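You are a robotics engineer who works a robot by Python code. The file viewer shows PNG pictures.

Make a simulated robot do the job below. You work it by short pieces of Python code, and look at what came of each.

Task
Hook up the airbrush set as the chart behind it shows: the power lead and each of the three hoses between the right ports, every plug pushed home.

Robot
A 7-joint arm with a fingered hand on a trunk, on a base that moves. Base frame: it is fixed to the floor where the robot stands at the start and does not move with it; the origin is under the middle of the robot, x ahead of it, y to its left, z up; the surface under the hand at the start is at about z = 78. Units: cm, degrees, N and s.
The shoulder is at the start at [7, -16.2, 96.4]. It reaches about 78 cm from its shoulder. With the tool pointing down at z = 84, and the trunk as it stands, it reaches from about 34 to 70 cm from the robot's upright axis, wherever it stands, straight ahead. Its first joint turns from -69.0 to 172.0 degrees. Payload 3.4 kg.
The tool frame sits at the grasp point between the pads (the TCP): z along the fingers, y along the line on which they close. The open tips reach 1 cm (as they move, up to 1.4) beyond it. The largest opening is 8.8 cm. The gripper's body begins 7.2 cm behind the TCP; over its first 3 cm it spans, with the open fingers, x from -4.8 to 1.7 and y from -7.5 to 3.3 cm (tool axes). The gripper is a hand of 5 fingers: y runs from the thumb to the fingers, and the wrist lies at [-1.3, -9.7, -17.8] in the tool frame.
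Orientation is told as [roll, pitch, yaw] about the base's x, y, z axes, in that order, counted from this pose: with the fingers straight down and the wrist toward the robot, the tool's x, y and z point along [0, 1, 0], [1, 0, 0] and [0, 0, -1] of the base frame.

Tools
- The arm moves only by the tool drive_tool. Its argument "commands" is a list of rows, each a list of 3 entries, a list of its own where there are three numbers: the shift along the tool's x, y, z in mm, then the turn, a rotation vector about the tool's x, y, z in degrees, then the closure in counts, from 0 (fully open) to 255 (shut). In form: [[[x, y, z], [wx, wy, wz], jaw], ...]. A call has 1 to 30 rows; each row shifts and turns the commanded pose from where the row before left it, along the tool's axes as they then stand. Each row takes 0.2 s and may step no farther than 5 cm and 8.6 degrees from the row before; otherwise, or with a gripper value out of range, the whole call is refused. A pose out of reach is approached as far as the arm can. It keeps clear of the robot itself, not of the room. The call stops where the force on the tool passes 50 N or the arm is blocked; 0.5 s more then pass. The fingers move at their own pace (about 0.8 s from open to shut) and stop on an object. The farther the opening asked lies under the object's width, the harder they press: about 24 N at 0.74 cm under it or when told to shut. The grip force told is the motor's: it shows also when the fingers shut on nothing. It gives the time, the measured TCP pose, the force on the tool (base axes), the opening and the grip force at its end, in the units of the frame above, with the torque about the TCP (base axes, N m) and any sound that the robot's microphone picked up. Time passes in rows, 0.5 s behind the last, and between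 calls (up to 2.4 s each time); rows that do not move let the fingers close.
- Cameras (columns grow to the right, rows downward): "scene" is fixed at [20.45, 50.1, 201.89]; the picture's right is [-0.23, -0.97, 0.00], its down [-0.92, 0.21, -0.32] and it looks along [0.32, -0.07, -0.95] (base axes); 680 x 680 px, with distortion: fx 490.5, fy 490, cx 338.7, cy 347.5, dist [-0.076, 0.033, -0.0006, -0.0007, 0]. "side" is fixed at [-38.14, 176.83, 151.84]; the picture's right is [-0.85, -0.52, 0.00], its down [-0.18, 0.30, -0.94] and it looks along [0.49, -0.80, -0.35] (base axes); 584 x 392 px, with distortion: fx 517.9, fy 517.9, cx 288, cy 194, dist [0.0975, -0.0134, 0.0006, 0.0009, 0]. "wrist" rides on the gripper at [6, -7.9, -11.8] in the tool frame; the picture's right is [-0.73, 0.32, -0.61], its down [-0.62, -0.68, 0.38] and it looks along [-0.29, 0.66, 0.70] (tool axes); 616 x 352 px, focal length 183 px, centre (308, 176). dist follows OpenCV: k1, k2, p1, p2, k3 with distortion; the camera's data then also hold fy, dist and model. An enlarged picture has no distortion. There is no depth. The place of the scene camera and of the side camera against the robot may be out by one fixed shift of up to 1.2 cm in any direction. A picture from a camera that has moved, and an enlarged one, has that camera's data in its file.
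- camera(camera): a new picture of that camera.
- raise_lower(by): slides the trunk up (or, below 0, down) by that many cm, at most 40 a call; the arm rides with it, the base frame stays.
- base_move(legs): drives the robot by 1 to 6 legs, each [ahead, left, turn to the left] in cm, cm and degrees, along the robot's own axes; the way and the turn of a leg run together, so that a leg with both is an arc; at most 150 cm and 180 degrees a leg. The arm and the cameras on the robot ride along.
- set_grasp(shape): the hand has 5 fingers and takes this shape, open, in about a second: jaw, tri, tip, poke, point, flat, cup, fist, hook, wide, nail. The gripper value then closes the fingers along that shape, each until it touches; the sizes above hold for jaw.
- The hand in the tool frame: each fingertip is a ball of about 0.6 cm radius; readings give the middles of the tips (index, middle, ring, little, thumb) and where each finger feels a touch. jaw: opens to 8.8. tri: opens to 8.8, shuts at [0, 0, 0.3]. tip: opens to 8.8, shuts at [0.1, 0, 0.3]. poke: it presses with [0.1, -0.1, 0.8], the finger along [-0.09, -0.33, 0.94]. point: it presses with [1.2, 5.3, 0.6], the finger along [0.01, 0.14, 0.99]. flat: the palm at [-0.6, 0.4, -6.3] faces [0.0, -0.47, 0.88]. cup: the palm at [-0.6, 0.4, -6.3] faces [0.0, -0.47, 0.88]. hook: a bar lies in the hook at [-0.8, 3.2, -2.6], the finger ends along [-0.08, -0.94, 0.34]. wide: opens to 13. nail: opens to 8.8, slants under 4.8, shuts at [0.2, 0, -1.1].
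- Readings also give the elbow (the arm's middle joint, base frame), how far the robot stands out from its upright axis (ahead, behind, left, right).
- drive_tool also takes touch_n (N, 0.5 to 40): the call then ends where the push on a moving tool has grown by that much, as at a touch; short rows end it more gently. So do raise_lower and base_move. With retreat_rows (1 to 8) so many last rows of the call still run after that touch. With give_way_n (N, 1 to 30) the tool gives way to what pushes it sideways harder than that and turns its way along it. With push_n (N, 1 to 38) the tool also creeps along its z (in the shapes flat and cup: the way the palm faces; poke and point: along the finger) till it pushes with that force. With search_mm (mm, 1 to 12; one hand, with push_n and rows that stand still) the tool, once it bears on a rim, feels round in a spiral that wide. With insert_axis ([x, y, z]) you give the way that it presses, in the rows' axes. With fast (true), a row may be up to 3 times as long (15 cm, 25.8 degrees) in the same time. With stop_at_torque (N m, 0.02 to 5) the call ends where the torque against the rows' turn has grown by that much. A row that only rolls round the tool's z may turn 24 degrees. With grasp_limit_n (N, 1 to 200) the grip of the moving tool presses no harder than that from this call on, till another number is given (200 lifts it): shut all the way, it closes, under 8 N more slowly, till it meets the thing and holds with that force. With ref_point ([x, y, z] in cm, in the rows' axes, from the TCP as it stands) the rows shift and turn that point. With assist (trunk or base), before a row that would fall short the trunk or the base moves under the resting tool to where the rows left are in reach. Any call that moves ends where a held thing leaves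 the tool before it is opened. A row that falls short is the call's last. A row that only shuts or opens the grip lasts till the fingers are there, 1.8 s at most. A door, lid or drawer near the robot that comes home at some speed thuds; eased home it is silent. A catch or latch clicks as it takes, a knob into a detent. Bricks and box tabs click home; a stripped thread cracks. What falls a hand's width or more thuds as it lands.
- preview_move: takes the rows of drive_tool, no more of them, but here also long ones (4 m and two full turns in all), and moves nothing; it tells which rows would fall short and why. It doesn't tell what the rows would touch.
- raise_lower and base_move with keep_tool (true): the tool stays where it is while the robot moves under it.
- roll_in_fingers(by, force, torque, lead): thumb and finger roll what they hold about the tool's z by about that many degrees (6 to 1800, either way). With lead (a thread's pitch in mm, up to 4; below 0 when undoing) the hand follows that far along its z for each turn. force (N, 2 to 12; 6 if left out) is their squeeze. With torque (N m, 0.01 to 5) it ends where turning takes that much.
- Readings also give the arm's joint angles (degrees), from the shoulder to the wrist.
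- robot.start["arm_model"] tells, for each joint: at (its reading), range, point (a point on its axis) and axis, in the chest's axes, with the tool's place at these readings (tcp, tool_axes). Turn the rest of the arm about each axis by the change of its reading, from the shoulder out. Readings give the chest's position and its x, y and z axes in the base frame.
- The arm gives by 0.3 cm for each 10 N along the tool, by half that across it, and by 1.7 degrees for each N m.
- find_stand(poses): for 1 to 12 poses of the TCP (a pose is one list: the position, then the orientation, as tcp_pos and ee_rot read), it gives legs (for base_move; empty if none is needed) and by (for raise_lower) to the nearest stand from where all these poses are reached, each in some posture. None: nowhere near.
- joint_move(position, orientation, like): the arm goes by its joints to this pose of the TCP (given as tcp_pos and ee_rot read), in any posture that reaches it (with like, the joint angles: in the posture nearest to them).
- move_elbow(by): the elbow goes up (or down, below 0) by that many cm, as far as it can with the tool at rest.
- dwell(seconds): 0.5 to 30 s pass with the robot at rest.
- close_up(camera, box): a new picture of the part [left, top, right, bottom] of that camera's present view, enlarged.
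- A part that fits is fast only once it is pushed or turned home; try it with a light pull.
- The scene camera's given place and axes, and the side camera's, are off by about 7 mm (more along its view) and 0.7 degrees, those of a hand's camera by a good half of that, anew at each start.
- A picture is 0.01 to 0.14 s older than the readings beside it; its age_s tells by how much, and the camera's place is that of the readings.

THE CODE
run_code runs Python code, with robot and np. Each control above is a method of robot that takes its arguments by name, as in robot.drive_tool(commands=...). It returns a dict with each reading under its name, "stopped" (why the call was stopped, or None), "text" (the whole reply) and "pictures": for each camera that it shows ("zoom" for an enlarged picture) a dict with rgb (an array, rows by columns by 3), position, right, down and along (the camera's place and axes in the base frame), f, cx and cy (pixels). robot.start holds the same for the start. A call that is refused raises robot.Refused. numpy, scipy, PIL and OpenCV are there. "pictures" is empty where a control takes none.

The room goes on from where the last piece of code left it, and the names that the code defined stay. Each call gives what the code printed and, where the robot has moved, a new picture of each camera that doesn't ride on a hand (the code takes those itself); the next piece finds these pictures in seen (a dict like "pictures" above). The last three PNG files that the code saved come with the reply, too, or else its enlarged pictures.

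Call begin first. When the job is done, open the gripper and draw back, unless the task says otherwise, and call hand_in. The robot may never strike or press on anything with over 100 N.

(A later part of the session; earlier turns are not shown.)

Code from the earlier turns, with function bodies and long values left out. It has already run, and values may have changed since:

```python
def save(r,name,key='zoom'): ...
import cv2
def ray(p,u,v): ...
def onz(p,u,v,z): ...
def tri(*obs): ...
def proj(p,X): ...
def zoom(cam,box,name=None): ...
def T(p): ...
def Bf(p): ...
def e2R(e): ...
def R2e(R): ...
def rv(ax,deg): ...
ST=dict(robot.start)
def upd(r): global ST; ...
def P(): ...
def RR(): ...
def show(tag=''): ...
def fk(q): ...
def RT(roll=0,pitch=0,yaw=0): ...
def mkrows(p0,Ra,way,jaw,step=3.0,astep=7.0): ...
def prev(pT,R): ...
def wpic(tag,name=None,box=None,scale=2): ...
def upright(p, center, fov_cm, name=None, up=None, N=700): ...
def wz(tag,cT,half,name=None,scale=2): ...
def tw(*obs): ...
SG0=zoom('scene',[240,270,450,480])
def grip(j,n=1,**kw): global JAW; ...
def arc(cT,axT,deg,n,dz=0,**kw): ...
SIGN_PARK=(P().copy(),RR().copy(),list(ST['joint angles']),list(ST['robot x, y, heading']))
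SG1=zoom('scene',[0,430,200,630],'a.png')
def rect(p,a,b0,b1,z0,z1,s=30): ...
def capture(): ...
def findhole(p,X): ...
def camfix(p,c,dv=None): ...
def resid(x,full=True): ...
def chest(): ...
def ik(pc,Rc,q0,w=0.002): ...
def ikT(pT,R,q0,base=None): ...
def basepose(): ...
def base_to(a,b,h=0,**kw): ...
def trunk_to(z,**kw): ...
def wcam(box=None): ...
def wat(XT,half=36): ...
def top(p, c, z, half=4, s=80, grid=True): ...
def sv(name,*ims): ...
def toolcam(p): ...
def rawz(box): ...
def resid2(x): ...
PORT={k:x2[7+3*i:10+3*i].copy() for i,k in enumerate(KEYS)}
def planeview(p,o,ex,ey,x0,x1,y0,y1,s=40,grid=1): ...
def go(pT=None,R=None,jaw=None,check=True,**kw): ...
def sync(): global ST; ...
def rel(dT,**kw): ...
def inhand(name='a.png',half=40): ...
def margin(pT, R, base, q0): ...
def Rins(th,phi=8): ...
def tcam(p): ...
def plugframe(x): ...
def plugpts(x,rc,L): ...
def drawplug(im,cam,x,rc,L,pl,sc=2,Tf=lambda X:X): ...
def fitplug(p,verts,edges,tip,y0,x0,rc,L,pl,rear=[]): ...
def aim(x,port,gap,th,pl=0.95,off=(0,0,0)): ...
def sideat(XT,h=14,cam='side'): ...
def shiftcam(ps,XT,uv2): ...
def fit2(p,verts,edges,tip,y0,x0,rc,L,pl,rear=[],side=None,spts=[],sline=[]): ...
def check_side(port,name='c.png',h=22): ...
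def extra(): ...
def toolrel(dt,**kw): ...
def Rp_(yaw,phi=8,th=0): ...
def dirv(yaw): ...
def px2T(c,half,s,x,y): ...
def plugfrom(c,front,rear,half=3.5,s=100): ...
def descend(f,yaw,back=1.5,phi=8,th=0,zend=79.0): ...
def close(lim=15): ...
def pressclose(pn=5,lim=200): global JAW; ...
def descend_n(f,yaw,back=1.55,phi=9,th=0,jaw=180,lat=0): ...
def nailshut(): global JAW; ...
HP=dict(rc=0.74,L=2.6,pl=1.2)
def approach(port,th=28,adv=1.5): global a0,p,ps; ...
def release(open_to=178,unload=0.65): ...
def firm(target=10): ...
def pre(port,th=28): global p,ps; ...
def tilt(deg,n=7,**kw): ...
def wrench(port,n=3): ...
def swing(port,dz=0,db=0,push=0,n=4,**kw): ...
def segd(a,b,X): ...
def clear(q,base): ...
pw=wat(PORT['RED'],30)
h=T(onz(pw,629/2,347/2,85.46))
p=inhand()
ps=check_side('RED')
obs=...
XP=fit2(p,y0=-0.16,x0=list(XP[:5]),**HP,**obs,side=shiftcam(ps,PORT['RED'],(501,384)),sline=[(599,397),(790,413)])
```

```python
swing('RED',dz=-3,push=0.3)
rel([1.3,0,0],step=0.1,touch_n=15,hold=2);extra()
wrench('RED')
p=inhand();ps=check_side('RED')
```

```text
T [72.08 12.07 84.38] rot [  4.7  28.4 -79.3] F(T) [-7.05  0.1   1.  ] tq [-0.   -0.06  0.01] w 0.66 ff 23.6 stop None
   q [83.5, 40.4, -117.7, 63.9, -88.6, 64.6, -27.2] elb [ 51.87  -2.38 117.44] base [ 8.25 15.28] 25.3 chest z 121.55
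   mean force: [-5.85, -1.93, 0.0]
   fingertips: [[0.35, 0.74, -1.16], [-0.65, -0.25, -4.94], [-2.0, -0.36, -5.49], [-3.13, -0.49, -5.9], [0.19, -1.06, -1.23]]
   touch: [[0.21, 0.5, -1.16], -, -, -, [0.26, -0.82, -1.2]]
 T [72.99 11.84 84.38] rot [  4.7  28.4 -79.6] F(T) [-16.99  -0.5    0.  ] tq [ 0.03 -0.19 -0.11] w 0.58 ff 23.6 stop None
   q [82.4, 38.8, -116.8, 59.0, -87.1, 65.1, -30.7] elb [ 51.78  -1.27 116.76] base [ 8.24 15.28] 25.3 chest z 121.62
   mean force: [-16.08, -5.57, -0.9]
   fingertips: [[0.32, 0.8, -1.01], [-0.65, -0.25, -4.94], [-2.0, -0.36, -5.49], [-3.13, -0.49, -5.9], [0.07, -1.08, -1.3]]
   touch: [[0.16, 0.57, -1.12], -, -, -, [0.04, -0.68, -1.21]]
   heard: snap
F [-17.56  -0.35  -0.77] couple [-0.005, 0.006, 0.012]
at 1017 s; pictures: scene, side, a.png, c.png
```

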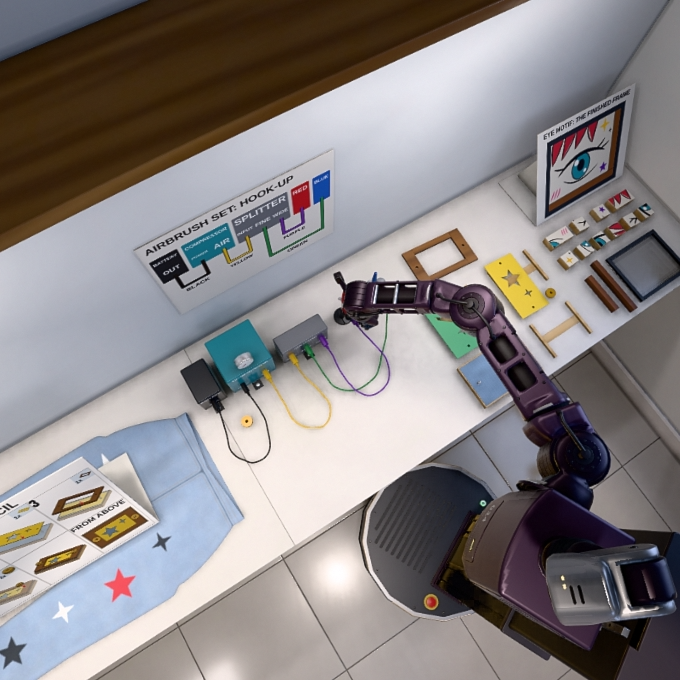

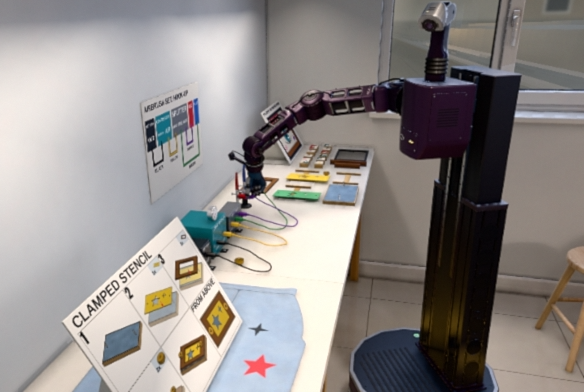

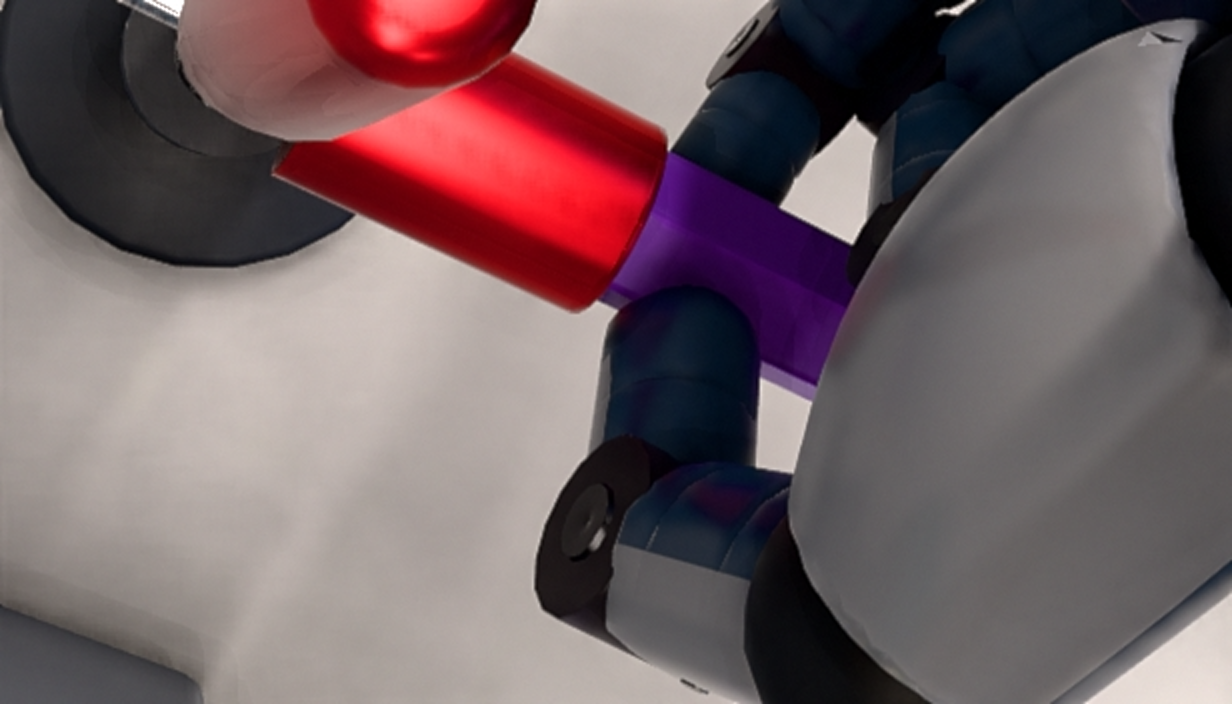

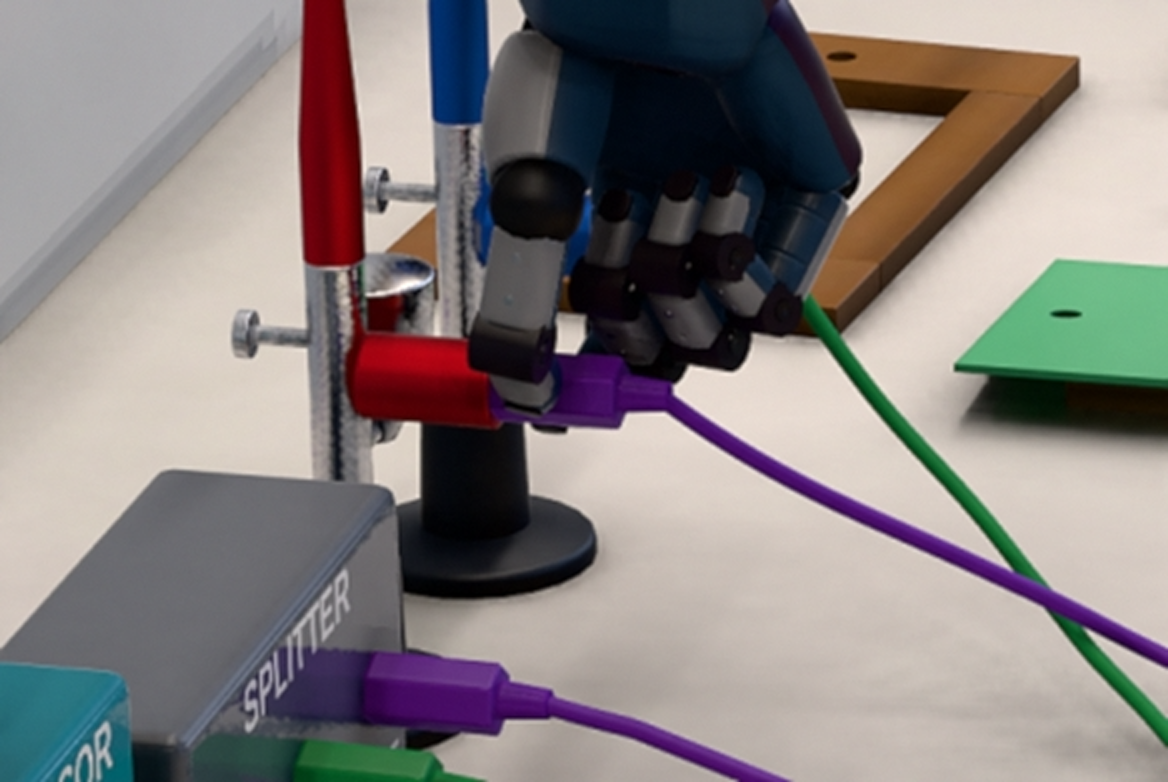

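```python
release(open_to=182,unload=0.85)
ps=check_side('RED')
go([58,12,100],step=1.5,touch_n=5)
base_to(0,15,26)
pz=zoom('scene',[170,250,430,510],'a.png')
print(SIGN_PARK)
sv('b.png',SG0['rgb'],SG1['rgb'])
```

```text
T [72.58 11.88 84.32] rot [  4.9  28.5 -79.2] F(T) [-5.75  0.82 -1.3 ] tq [-0.03 -0.13  0.03] w 0.68 ff 24.3 stop None
   q [83.1, 39.9, -117.2, 62.0, -88.3, 64.7, -28.8] elb [ 51.85  -1.83 117.1 ] base [ 8.27 15.28] 25.4 chest z 121.62
 T [72.57 11.93 84.34] rot [  5.   28.6 -79.1] F(T) [-0.35 -0.09 -0.4 ] tq [-0.   -0.01 -0.03] w 1.72 ff 0.0 stop None
   q [83.2, 40.1, -117.2, 62.5, -88.4, 64.6, -28.6] elb [ 51.97  -1.9  117.04] base [ 8.26 15.28] 25.4 chest z 121.57
   mean force: [-0.66, -0.53, -0.24]
   fingertips: [[0.22, 1.47, -0.99], [-0.67, -0.28, -4.19], [-2.1, -0.73, -4.91], [-3.07, -0.72, -5.39], [0.22, -1.54, -1.23]]
   touch: [-, [-0.86, 0.22, -2.1], -, -, -]
 T [72.77 11.99 84.34] rot [  5.   28.6 -79.1] F(T) [-0.61 -0.85  2.  ] tq [-0.04  0.01 -0.01] w 2.49 ff 0.2 stop None
   q [83.3, 40.1, -117.2, 62.5, -88.4, 64.7, -28.6] elb [ 51.97  -1.9  117.04] base [ 8.26 15.28] 25.3 chest z 121.57
   mean force: [0.51, -0.16, 1.08]
   fingertips: [[0.01, 1.85, -1.03], [-0.81, -0.28, -4.03], [-2.09, -0.63, -4.68], [-3.12, -0.67, -5.19], [0.04, -1.92, -1.25]]
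   touch: [-, [-0.86, 0.31, -1.99], -, -, -]
 T [72.6  11.78 84.3 ] rot [  4.7  28.1 -79.9] F(T) [ 0.4  -0.67  2.1 ] tq [ 0.    0.   -0.03] w 2.48 ff 0.1 stop None
   q [83.3, 40.0, -117.3, 62.6, -88.3, 65.2, -28.1] elb [ 51.87  -1.94 117.34] base [ 8.25 15.28] 25.3 chest z 121.57
 T [71.84 10.38 87.45] rot [  4.8  28.2 -79.7] F(T) [ 0.41 -0.04 -1.1 ] tq [ 0.01 -0.   -0.01] w 2.48 ff 0.1 stop None
   q [87.9, 45.2, -117.6, 70.5, -89.7, 68.0, -26.1] elb [ 51.41  -4.43 119.46] base [ 8.26 15.28] 25.3 chest z 121.57
 T [68.   10.34 92.49] rot [  4.8  28.1 -79.7] F(T) [ 0.85 -0.61  0.3 ] tq [ 0.03  0.02 -0.04] w 2.48 ff 0.0 stop None
   q [96.2, 52.4, -117.7, 88.3, -92.3, 74.5, -16.9] elb [ 50.42  -8.3  122.75] base [ 8.26 15.28] 25.3 chest z 121.57
 T [ 57.98  11.72 100.01] rot [  4.6  28.2 -79.7] F(T) [ 0.59 -0.73  0.1 ] tq [-0.02 -0.    0.01] w 2.48 ff 0.0 stop None
   q [117.4, 56.8, -128.4, 117.6, -87.5, 79.2, 2.6] elb [ 48.15 -11.52 128.52] base [ 8.26 15.28] 25.3 chest z 121.77
base T [ 49.46  11.48 100.06] rot [  5.1  28.4 -79.4] F(T) [ 0.35 -0.22  0.4 ] tq [-0.02 -0.    0.01] w 2.48 ff 0.0 stop None
   q [117.3, 56.9, -128.4, 117.8, -87.8, 79.0, 2.8] elb [ 40.19 -11.77 128.69] base [ 0.22 14.61] 25.6 chest z 121.71
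(array([ 32.83, 115.74, 102.3 ]), array([[-0.45,  0.83, -0.32],
       [ 0.89,  0.42, -0.15],
       [ 0.01, -0.36, -0.93]]), [90.1, 23.4, -108.0, 51.3, 96.3, -60.5, 20.2], [-31.96, 110.45, 18.2])
at 1033 s; pictures: scene, side, c.png, a.png, b.png
```

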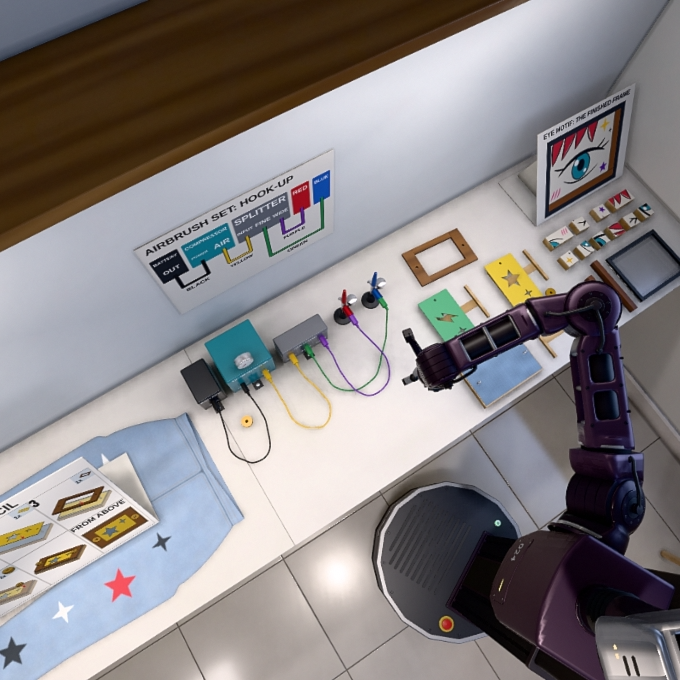

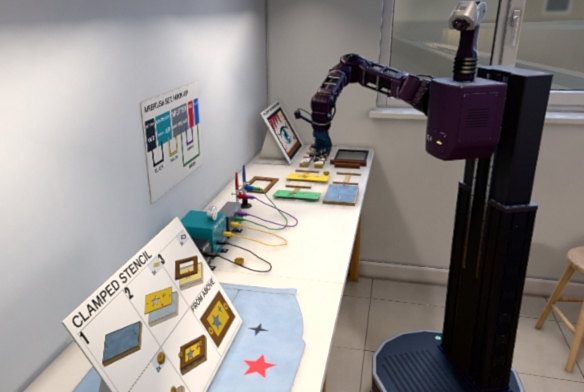

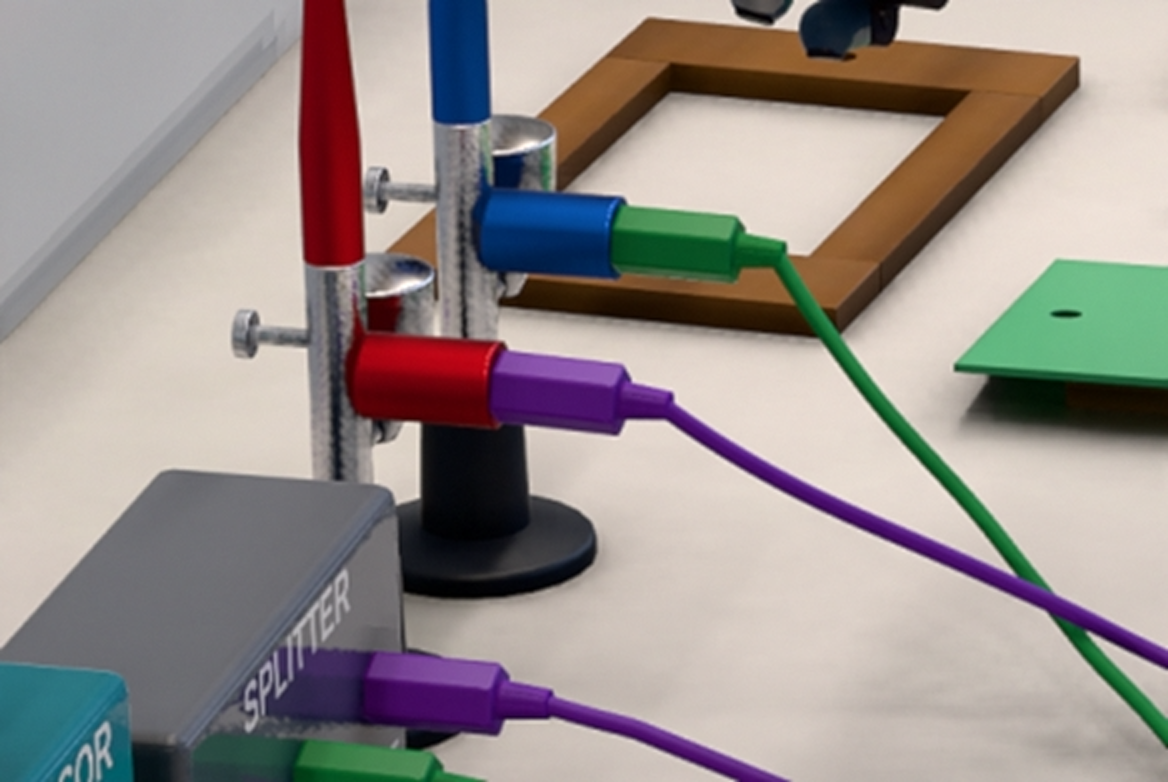

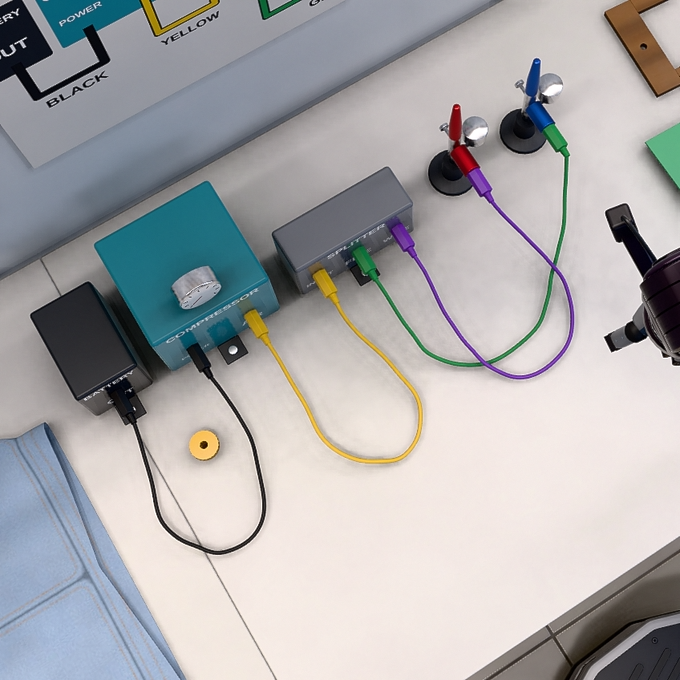

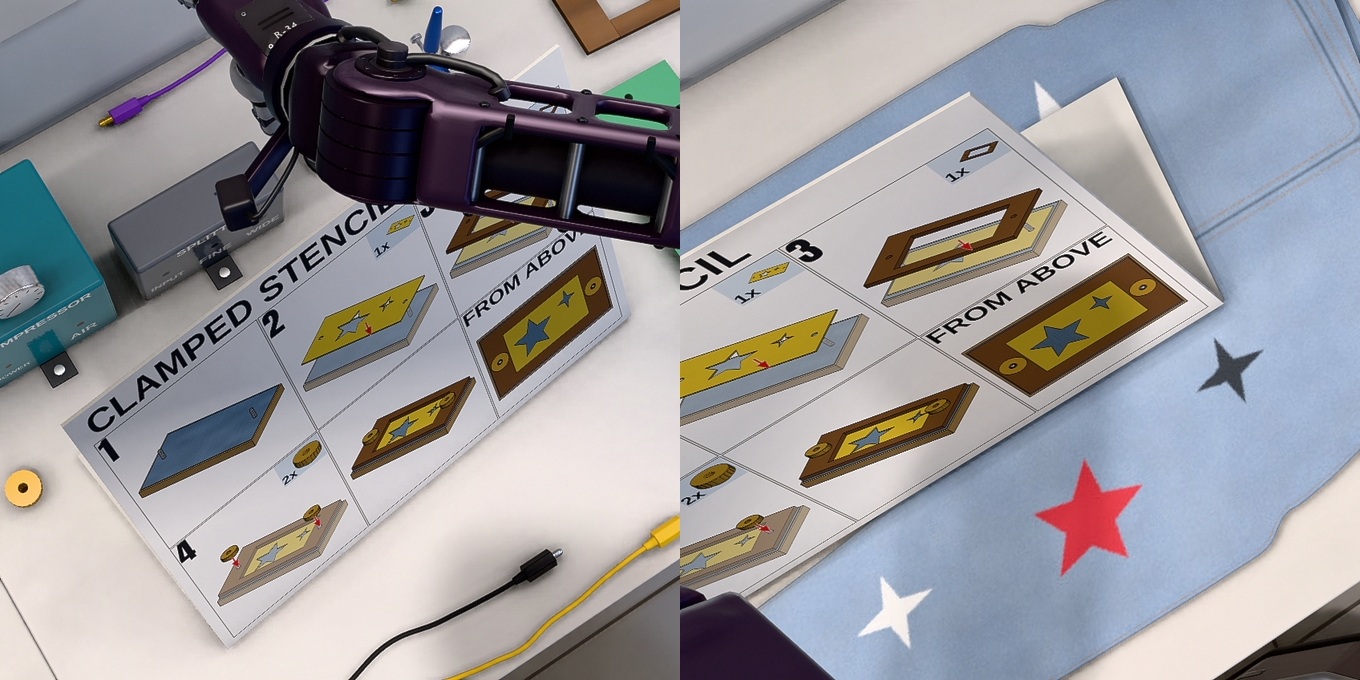

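```python
trunk_to(130)
base_to(-8,30,26)
base_to(-8,30,0)
upd(robot.set_grasp(shape='jaw'));grip(110,2,grasp_limit_n=200)
R=RT(0,28,2);pT=np.array([45,14,112.])
r=upd(robot.joint_move(position=[float(v) for v in Bf(pT)],orientation=[float(v) for v in R2e(R)],like=[100,30,-112,85,96,-60,20]));show();extra()
```

```text
trunk T [ 49.63  11.44 108.3 ] rot [  5.   28.4 -79.5] F(T) [-0.67 -0.4   0.4 ] tq [0.03 0.01 0.02] w 2.48 ff 0.0 stop None
   q [117.1, 57.0, -128.3, 117.8, -88.0, 79.0, 2.8] elb [ 39.9  -11.76 137.08] base [ 0.21 14.61] 25.6 chest z 129.92
base T [ 41.29  27.33 108.39] rot [  4.9  28.4 -79.3] F(T) [ 0.12 -0.25  0.1 ] tq [-0.01  0.01  0.01] w 2.48 ff 0.1 stop None
   q [117.2, 56.9, -128.2, 117.8, -87.9, 79.1, 2.8] elb [ 31.65   3.77 136.98] base [-8.02 29.66] 25.6 chest z 130.04
base T [ 35.02   5.82 108.36] rot [   5.    28.4 -105.3] F(T) [ 0.15 -0.79 -0.4 ] tq [ 0.03  0.01 -0.02] w 2.48 ff 0.0 stop None
   q [117.2, 56.9, -128.1, 117.9, -87.8, 79.1, 2.9] elb [ 16.21 -10.9  137.09] base [-8.18 30.31] 0.3 chest z 130.02
 T [ 35.07   5.83 108.34] rot [   5.    28.4 -105.3] F(T) [ 0.73  0.28 -0.3 ] tq [-0.03  0.02  0.  ] w 4.91 ff 0.1 stop None
   q [117.2, 56.9, -128.2, 117.8, -87.8, 79.1, 2.8] elb [ 16.21 -10.9  137.09] base [-8.18 30.31] 0.3 chest z 129.97
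   mean force: [-0.3, -0.15, 0.22]
   fingertips: [[0.46, 3.08, 0.34], [-0.91, 3.17, 0.25], [-2.28, 3.29, -0.03], [-3.61, 3.18, -1.0], [-0.04, -3.14, 0.21]]
 T [ 45.03  13.93 112.02] rot [ 0.1 28.  21.2] F(T) [ 0.76  0.06 -0.4 ] tq [ 0.01  0.01 -0.02] w 4.98 ff 0.1 stop None
   q [111.2, 35.7, -120.5, 85.0, 103.0, -67.8, 42.0] elb [ 23.97  -2.24 138.33] base [-8.18 30.31] 0.3 chest z 130.0
   fingertips: [[0.46, 3.08, 0.34], [-0.91, 3.17, 0.25], [-2.29, 3.15, 0.01], [-3.61, 3.18, -1.0], [-0.02, -3.23, 0.22]]
at 1044 s; pictures: scene, side
```

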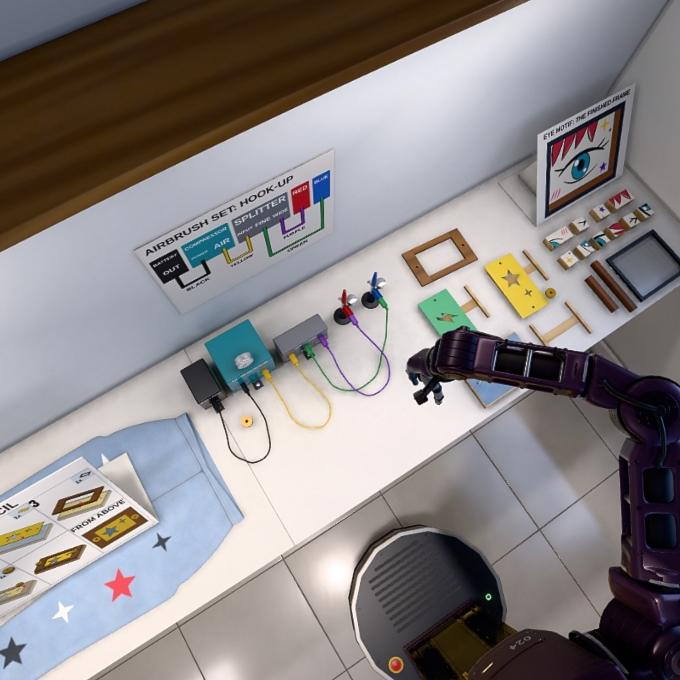

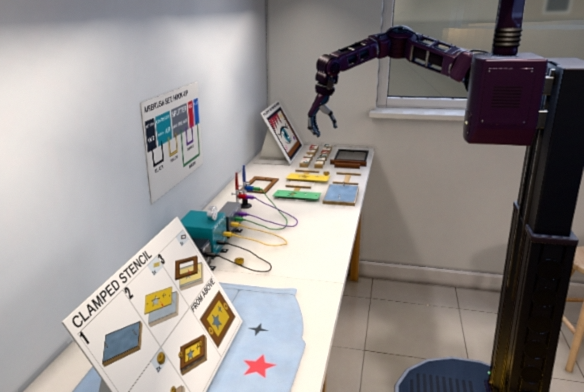

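```python
base_to(4,30,0)
base_to(6,114.8,0)
sync();go([68,98.7,111],RT(0,28,2),step=1.5,touch_n=4);sync()
pA=wcam();sv('a.png',cv2.resize(pA['rgb'],None,fx=2,fy=2))
ps=sideat([66,98,95],110);sv('c.png',cv2.resize(ps['rgb'],None,fx=2,fy=2))
print(ST['robot x, y, heading'])
```

```text
base T [ 57.3   13.43 111.87] rot [ 0.2 28.1 21. ] F(T) [ 0.51 -0.07  0.9 ] tq [ 0.03  0.01 -0.02] w 4.98 ff 0.0 stop None
   q [111.2, 35.7, -120.5, 85.0, 103.0, -67.8, 41.9] elb [ 36.37  -2.44 138.44] base [ 4.17 29.64] -0.2 chest z 130.05
base T [ 58.66  99.51 111.87] rot [ 0.1 28.  22.1] F(T) [-0.26 -1.07  0.9 ] tq [0.02 0.   0.  ] w 4.98 ff 0.0 stop None
   q [111.1, 35.8, -120.5, 85.0, 102.9, -67.7, 41.8] elb [ 37.79  83.11 138.1 ] base [  5.25 115.19] 0.9 chest z 130.25
 T [ 68.06  98.94 111.13] rot [-0.2 27.9 21.1] F(T) [-0.1  -0.28 -0.1 ] tq [-0.01  0.   -0.03] w 4.98 ff 0.1 stop None
   q [99.0, 20.0, -113.8, 42.4, 108.0, -74.0, 18.7] elb [ 42.15  91.23 133.94] base [  5.25 115.19] 0.9 chest z 130.15
Traceback (most recent call last):
  File "code163", line 5, in <module>
    ps=sideat([66,98,95],110);sv('c.png',cv2.resize(ps['rgb'],None,fx=2,fy=2))
  File "code41", line 8, in sideat
    return zoom(cam,[int(u-w),int(v-h),int(u+w),int(v+h)])
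  File "code3", line 31, in zoom
    r=robot.close_up(camera=cam,box=box);p=r['pictures']['zoom']
Refused: -5 is not a number from 0 to 584
at 1055 s; pictures: scene, side, a.png
```

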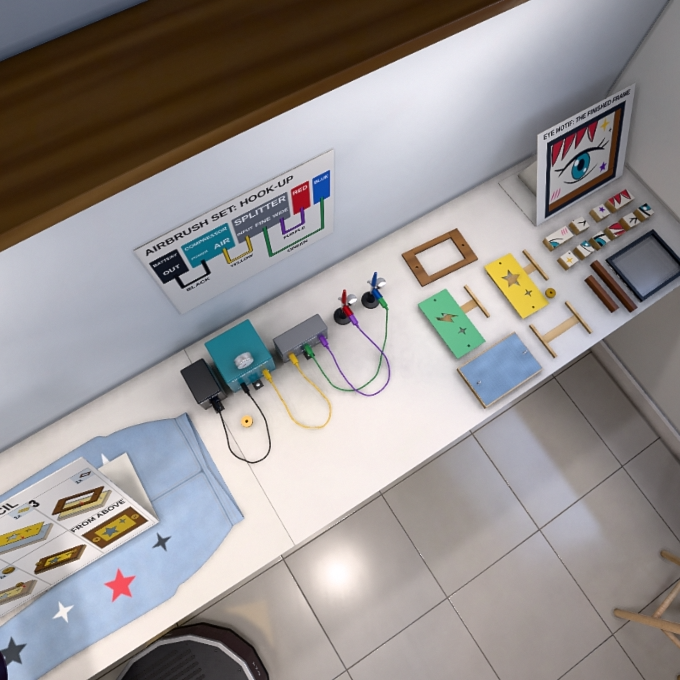

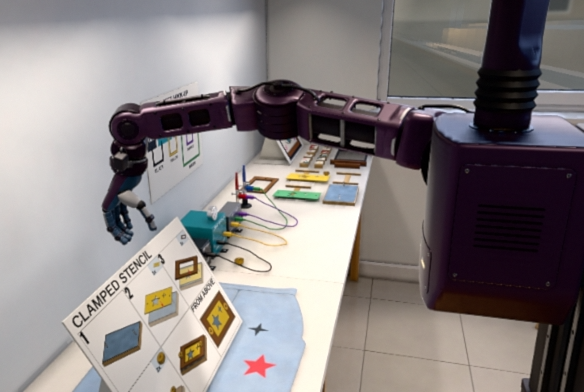

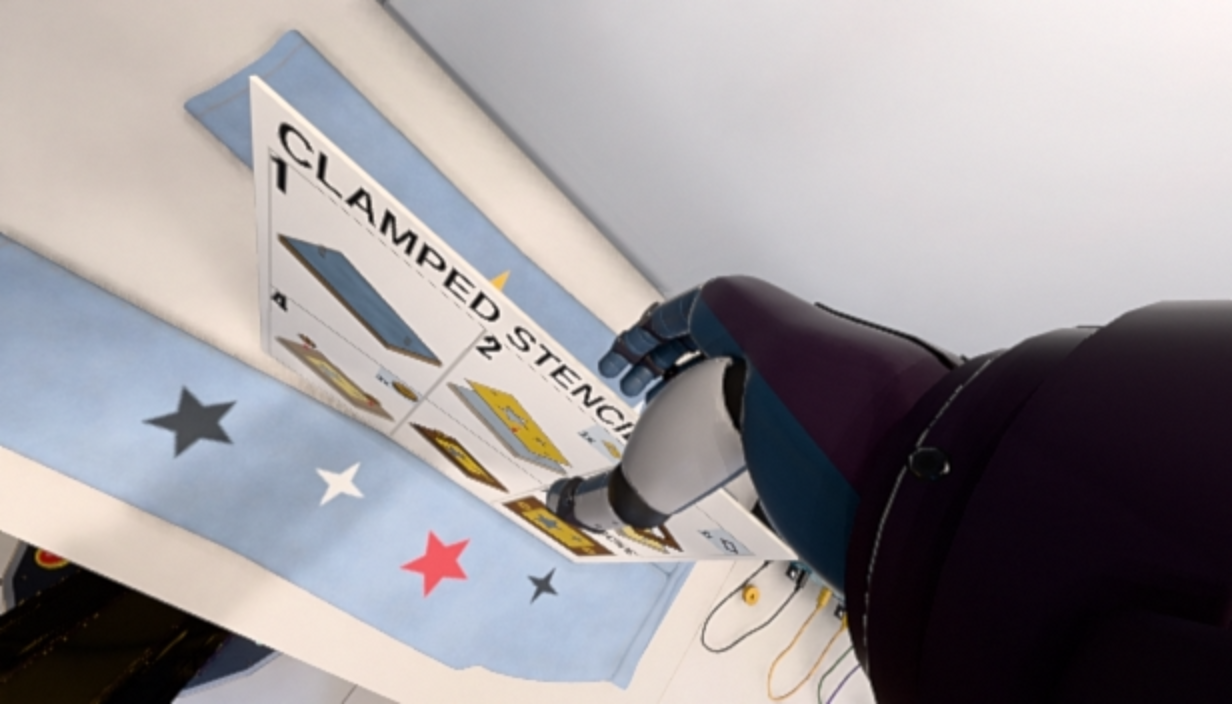

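```python
sd=seen['side']
for nm,w,s_ in (('TL',(253,77),(63,321)),('TR',(797,558),(178,217))):
    x,res=tri((pA,w[0]/2,w[1]/2),(sd,*s_));print(nm,T(x),res,T(onz(pA,w[0]/2,w[1]/2,104.5)))
for w in ((262,350),(578,561)): print('bottom',T(onz(pA,w[0]/2,w[1]/2,78.4)))
ps=zoom('side',[20,170,320,371]);sv('c.png',cv2.resize(ps['rgb'],None,fx=2,fy=2))
```

```text
TL [ 70.58 118.82 104.96] [0.03, 0.03] [ 70.7  119.17 104.5 ]
TR [ 70.24  76.98 104.95] [0.16, 0.16] [ 70.39  76.6  104.5 ]
bottom [ 55.72 119.23  78.4 ]
bottom [55.69 76.66 78.4 ]
at 1055 s; pictures: c.png
```

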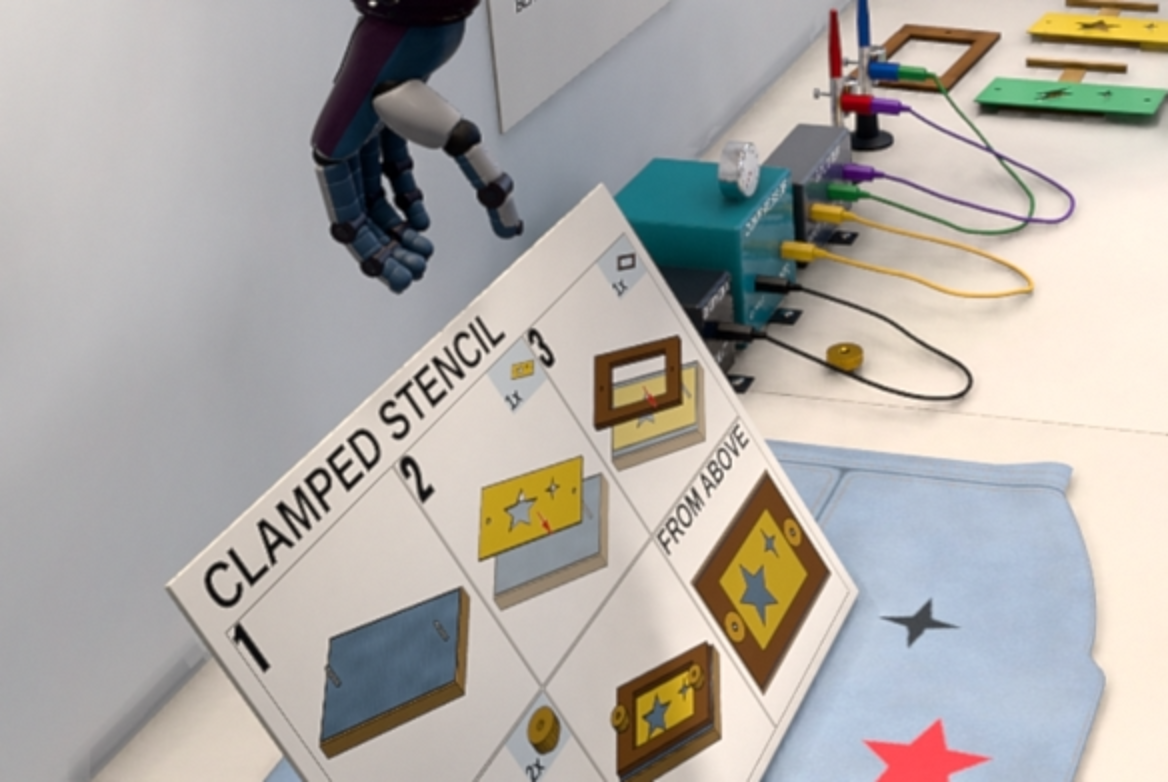

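```python
u=np.array([np.sin(np.radians(29.4)),0,np.cos(np.radians(29.4))]);gS=np.array([70.65,98.2,104.8])-3*u
R=RT(0,28,0)
base_to(8,114,0,keep_tool=True)
sync();go(gS+6*u,R,step=1,touch_n=3)
sync();go(gS,R,step=0.5,touch_n=3);sync();extra()
p=wcam([200,130,420,290]);sv('a.png',cv2.resize(p['rgb'],None,fx=1.5,fy=1.5))
ps=zoom('side',[60,190,210,290]);sv('c.png',cv2.resize(ps['rgb'],None,fx=1.5,fy=1.5))
```

```text
base T [ 68.01  98.95 111.12] rot [-0.2 27.9 21.1] F(T) [-0.62  0.95 -0.6 ] tq [ 0.02 -0.02 -0.01] w 4.98 ff 0.0 stop None
   q [103.5, 25.2, -117.5, 59.2, 107.3, -70.3, 28.8] elb [ 44.03  87.47 135.54] base [  7.89 114.  ] 0.9 chest z 130.1
 T [ 71.99  98.13 107.34] rot [ 0.3 28.  18.9] F(T) [-0.36 -0.72  0.1 ] tq [ 0.03 -0.    0.01] w 4.98 ff 0.0 stop None
   q [93.3, 14.4, -113.9, 30.5, 109.4, -72.6, 15.4] elb [ 45.71  92.68 130.87] base [  7.89 114.  ] 0.9 chest z 130.1
 T [ 69.2   98.27 102.13] rot [-0.3 28.3 19. ] F(T) [0.26 0.44 0.2 ] tq [ 0.01 -0.   -0.01] w 4.98 ff 0.0 stop None
   q [92.6, 21.3, -118.6, 49.0, 106.4, -63.3, 25.9] elb [ 45.2   89.41 129.68] base [  7.89 114.  ] 0.9 chest z 129.99
   fingertips: [[0.46, 3.08, 0.34], [-0.91, 3.17, 0.25], [-2.29, 3.15, 0.01], [-3.61, 3.18, -1.0], [-0.02, -3.23, 0.22]]
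at 1063 s; pictures: scene, side, a.png, c.png
```

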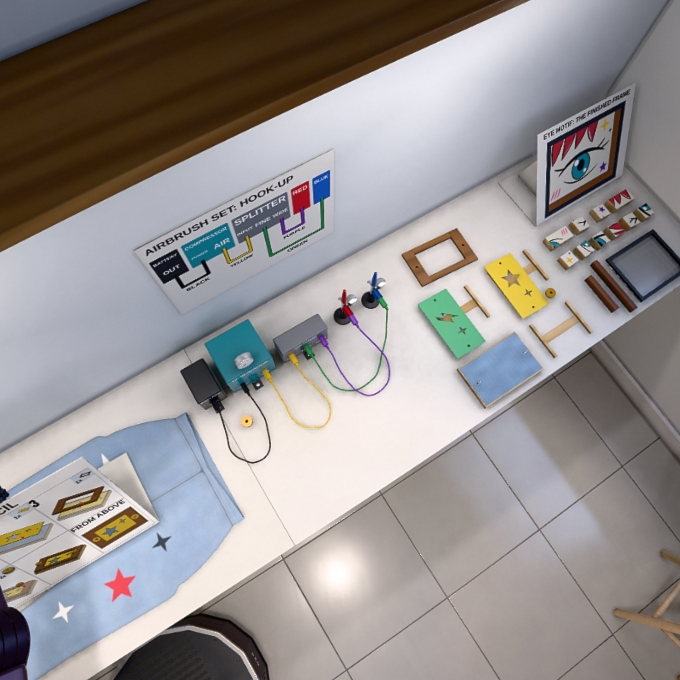

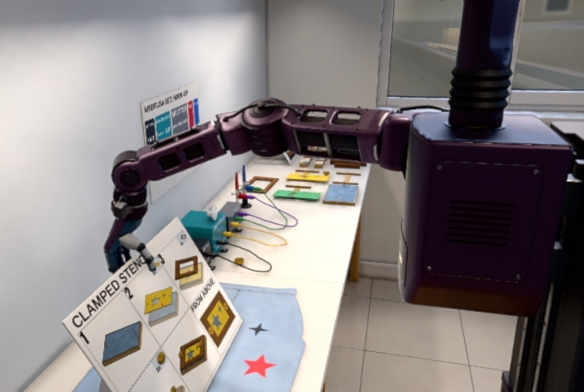

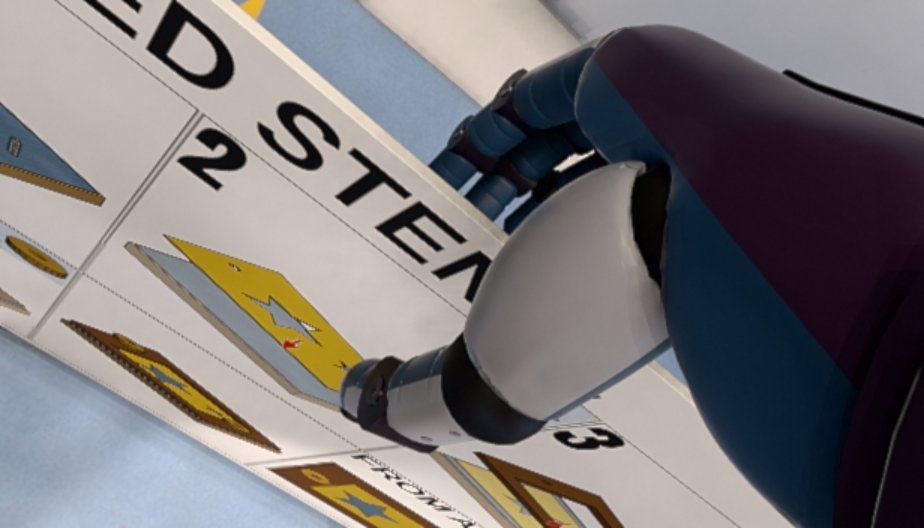

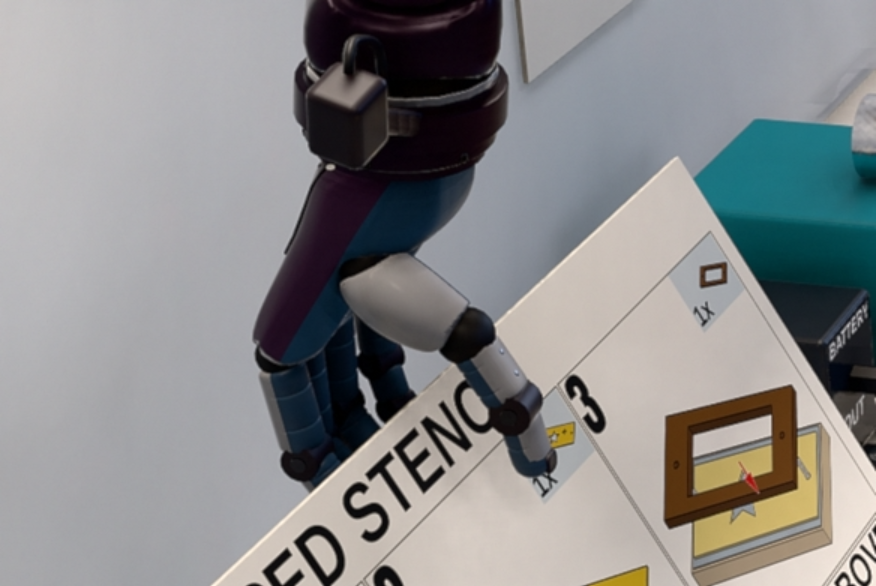

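```python
grip(170,2,grasp_limit_n=200);grip(200,2);grip(225,2);grip(255,4)
sync()
arc([55.6,98.2,78.4],[0,1,0],-15,15,touch_n=12);extra()
rel([0,0,2],step=0.3,touch_n=12,hold=2);extra()
ps=zoom('side',[20,170,320,371]);sv('c.png',cv2.resize(ps['rgb'],None,fx=1.5,fy=1.5))
```

```text
T [ 69.21  98.3  102.14] rot [-0.3 28.3 19.1] F(T) [-0.2  -0.88 -0.2 ] tq [ 0.    0.01 -0.02] w 2.88 ff 0.1 stop None
   q [92.6, 21.3, -118.6, 49.0, 106.4, -63.3, 25.8] elb [ 45.2   89.41 129.68] base [  7.89 114.  ] 0.9 chest z 129.99
   mean force: [-0.16, 0.03, 0.04]
   fingertips: [[0.52, 1.99, 0.26], [-0.97, 2.01, 0.26], [-2.27, 2.06, 0.07], [-3.59, 2.33, -0.99], [-0.02, -2.04, 0.29]]
 T [ 69.22  98.3  102.13] rot [-0.3 28.3 19.1] F(T) [-0.12  0.25  0.8 ] tq [ 0.   -0.02  0.01] w 1.81 ff 0.0 stop None
   q [92.6, 21.3, -118.6, 49.0, 106.4, -63.3, 25.8] elb [ 45.2   89.41 129.68] base [  7.89 114.  ] 0.9 chest z 129.99
   mean force: [0.05, 0.12, 0.02]
   fingertips: [[0.56, 1.5, 0.42], [-0.93, 1.59, 0.43], [-2.26, 1.61, 0.01], [-3.61, 1.74, -1.03], [-0.02, -1.68, 0.35]]
 T [ 69.19  98.32 102.16] rot [-0.2 28.3 19.1] F(T) [-0.63  0.01  0.1 ] tq [0.   0.01 0.02] w 0.86 ff 0.0 stop None
   q [92.6, 21.3, -118.6, 48.9, 106.5, -63.3, 25.8] elb [ 45.2   89.41 129.68] base [  7.89 114.  ] 0.9 chest z 129.99
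   mean force: [-0.36, -0.4, 0.45]
   fingertips: [[0.54, 0.85, 0.34], [-0.93, 0.9, 0.34], [-2.27, 0.79, -0.07], [-3.57, 0.89, -1.0], [-0.01, -0.76, 0.06]]
   touch: [-, -, -, -, [-0.1, -0.09, 0.01]]
 T [ 69.21  98.29 102.13] rot [-0.1 27.9 19.3] F(T) [-0.23 -0.98  0.7 ] tq [0.14 0.06 0.19] w 0.0 ff 23.4 stop None
   q [92.7, 21.7, -118.6, 49.6, 106.2, -62.9, 26.0] elb [ 44.84  89.32 130.  ] base [  7.89 114.  ] 0.9 chest z 129.99
   mean force: [-0.08, 0.03, 0.24]
   fingertips: [[0.36, 0.28, 0.28], [-1.03, 0.33, 0.21], [-2.29, 0.33, 0.14], [-3.57, 0.28, -1.01], [0.09, -0.73, 0.19]]
   touch: [[0.45, -0.1, 0.23], [-1.04, -0.02, 0.16], [-2.3, -0.12, 0.08], [-3.63, -0.15, -1.08], [0.0, -0.3, 0.17]]
 T [ 62.67  98.24 104.86] rot [-0.4 12.9 19. ] F(T) [-0.41 -0.28 -3.6 ] tq [0.02 0.   0.02] w 0.0 ff 24.2 stop None
   q [105.0, 40.0, -124.0, 97.1, 75.2, -52.6, 65.0] elb [ 40.24  80.04 135.3 ] base [  7.89 114.  ] 0.9 chest z 130.21
   fingertips: [[0.45, 0.4, 0.29], [-0.9, 0.27, 0.18], [-2.28, 0.08, -0.07], [-3.51, 0.06, -0.99], [0.14, -0.69, 0.24]]
   touch: [[0.61, 0.2, 0.33], [-0.88, -0.01, 0.21], [-2.2, -0.33, -0.05], -, [0.0, -0.22, 0.24]]
 T [ 62.78  98.18 106.97] rot [-0.4 13.  19.1] F(T) [ 0.04  0.41 -2.  ] tq [ 0.03 -0.   -0.03] w 0.0 ff 24.0 stop None
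   q [107.1, 40.6, -122.8, 97.6, 77.4, -54.6, 63.3] elb [ 39.72  79.65 136.13] base [  7.89 114.  ] 0.9 chest z 130.21
   mean force: [0.06, 0.27, -2.54]
   fingertips: [[0.45, 0.4, 0.29], [-0.9, 0.27, 0.18], [-2.28, 0.08, -0.07], [-3.58, -0.03, -0.93], [0.14, -0.69, 0.24]]
   touch: [[0.61, 0.21, 0.29], [-0.89, -0.04, 0.18], [-2.19, -0.27, -0.01], -, [0.02, -0.16, 0.18]]
at 1074 s; pictures: scene, side, c.png
```

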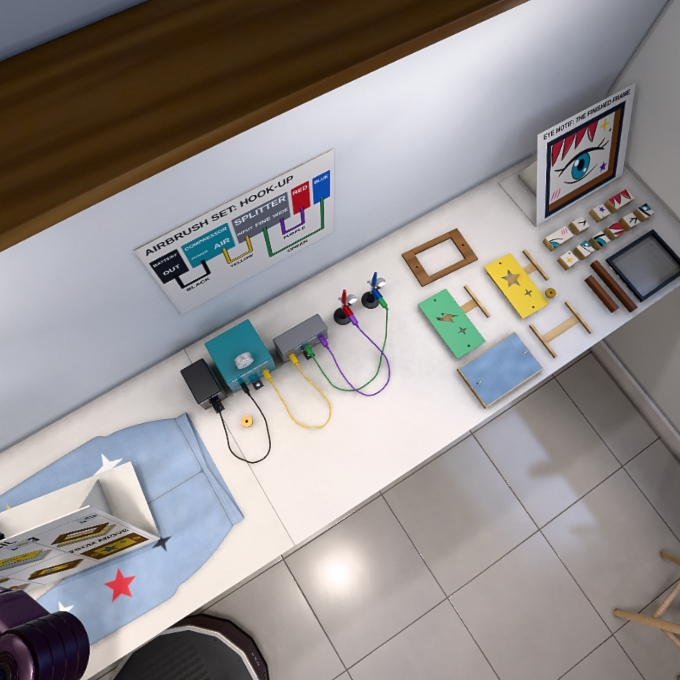

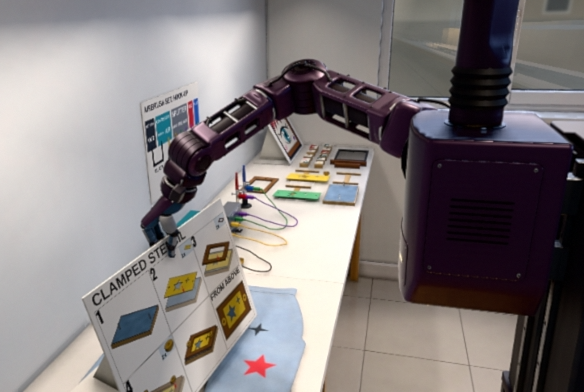

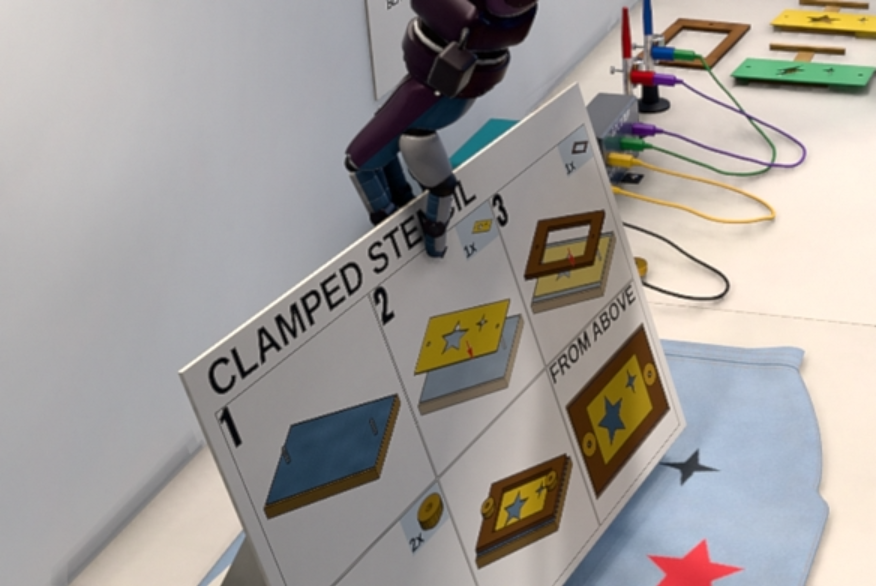

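```python
sync();go([60,98.2,112],RT(0,13,7),step=0.5,astep=1,touch_n=8)
go([52,98.2,112],step=0.5,touch_n=8)
base_to(0,114,0,touch_n=8)
base_to(0,62,0,touch_n=8);extra()
pz=zoom('scene',[150,330,450,630],'a.png')
ps=zoom('side',[150,100,450,301]);sv('c.png',cv2.resize(ps['rgb'],None,fx=1.5,fy=1.5))
```

```text
T [ 59.82  98.2  111.9 ] rot [ 0.  13.1 26.1] F(T) [-0.76 -0.06 -2.4 ] tq [ 0.02 -0.02  0.03] w 0.0 ff 23.6 stop None
   q [114.9, 45.3, -121.6, 105.1, 83.4, -58.0, 55.4] elb [ 37.31  77.68 138.65] base [  7.89 114.  ] 0.9 chest z 130.06
 T [ 52.18  98.29 112.29] rot [ 0.  13.1 26.1] F(T) [ 0.64  0.63 -3.  ] tq [ 0.03 -0.02  0.03] w 0.0 ff 24.4 stop None
   q [120.1, 53.3, -123.2, 124.6, 77.2, -62.6, 67.4] elb [ 34.03  74.62 138.82] base [  7.89 114.  ] 0.9 chest z 129.82
base T [ 44.27  98.05 112.42] rot [ 0.  13.1 26.1] F(T) [-0.32 -0.63 -2.2 ] tq [ 0.02 -0.03  0.01] w 0.0 ff 23.9 stop None
   q [120.1, 53.3, -123.2, 124.7, 77.2, -62.6, 67.4] elb [ 25.96  74.83 138.68] base [  0.31 113.9 ] 1.0 chest z 129.89
base T [ 43.78  47.34 112.19] rot [ 0.1 13.2 25.9] F(T) [-0.35  0.22 -2.3 ] tq [ 0.01 -0.03  0.02] w 0.0 ff 23.6 stop None
   q [120.1, 53.3, -123.2, 124.7, 77.2, -62.6, 67.4] elb [ 25.31  23.96 138.53] base [-0.52 63.24] 0.7 chest z 129.9
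   fingertips: [[0.56, 0.37, 0.29], [-0.9, 0.27, 0.18], [-2.44, 0.09, 0.03], [-3.47, 0.0, -1.06], [-0.03, -0.68, 0.19]]
   touch: [[0.61, 0.07, 0.27], [-0.73, -0.1, 0.23], [-2.34, -0.28, -0.09], [-3.4, -0.39, -1.14], [0.05, -0.36, 0.17]]
at 1094 s; pictures: scene, side, a.png, c.png
```

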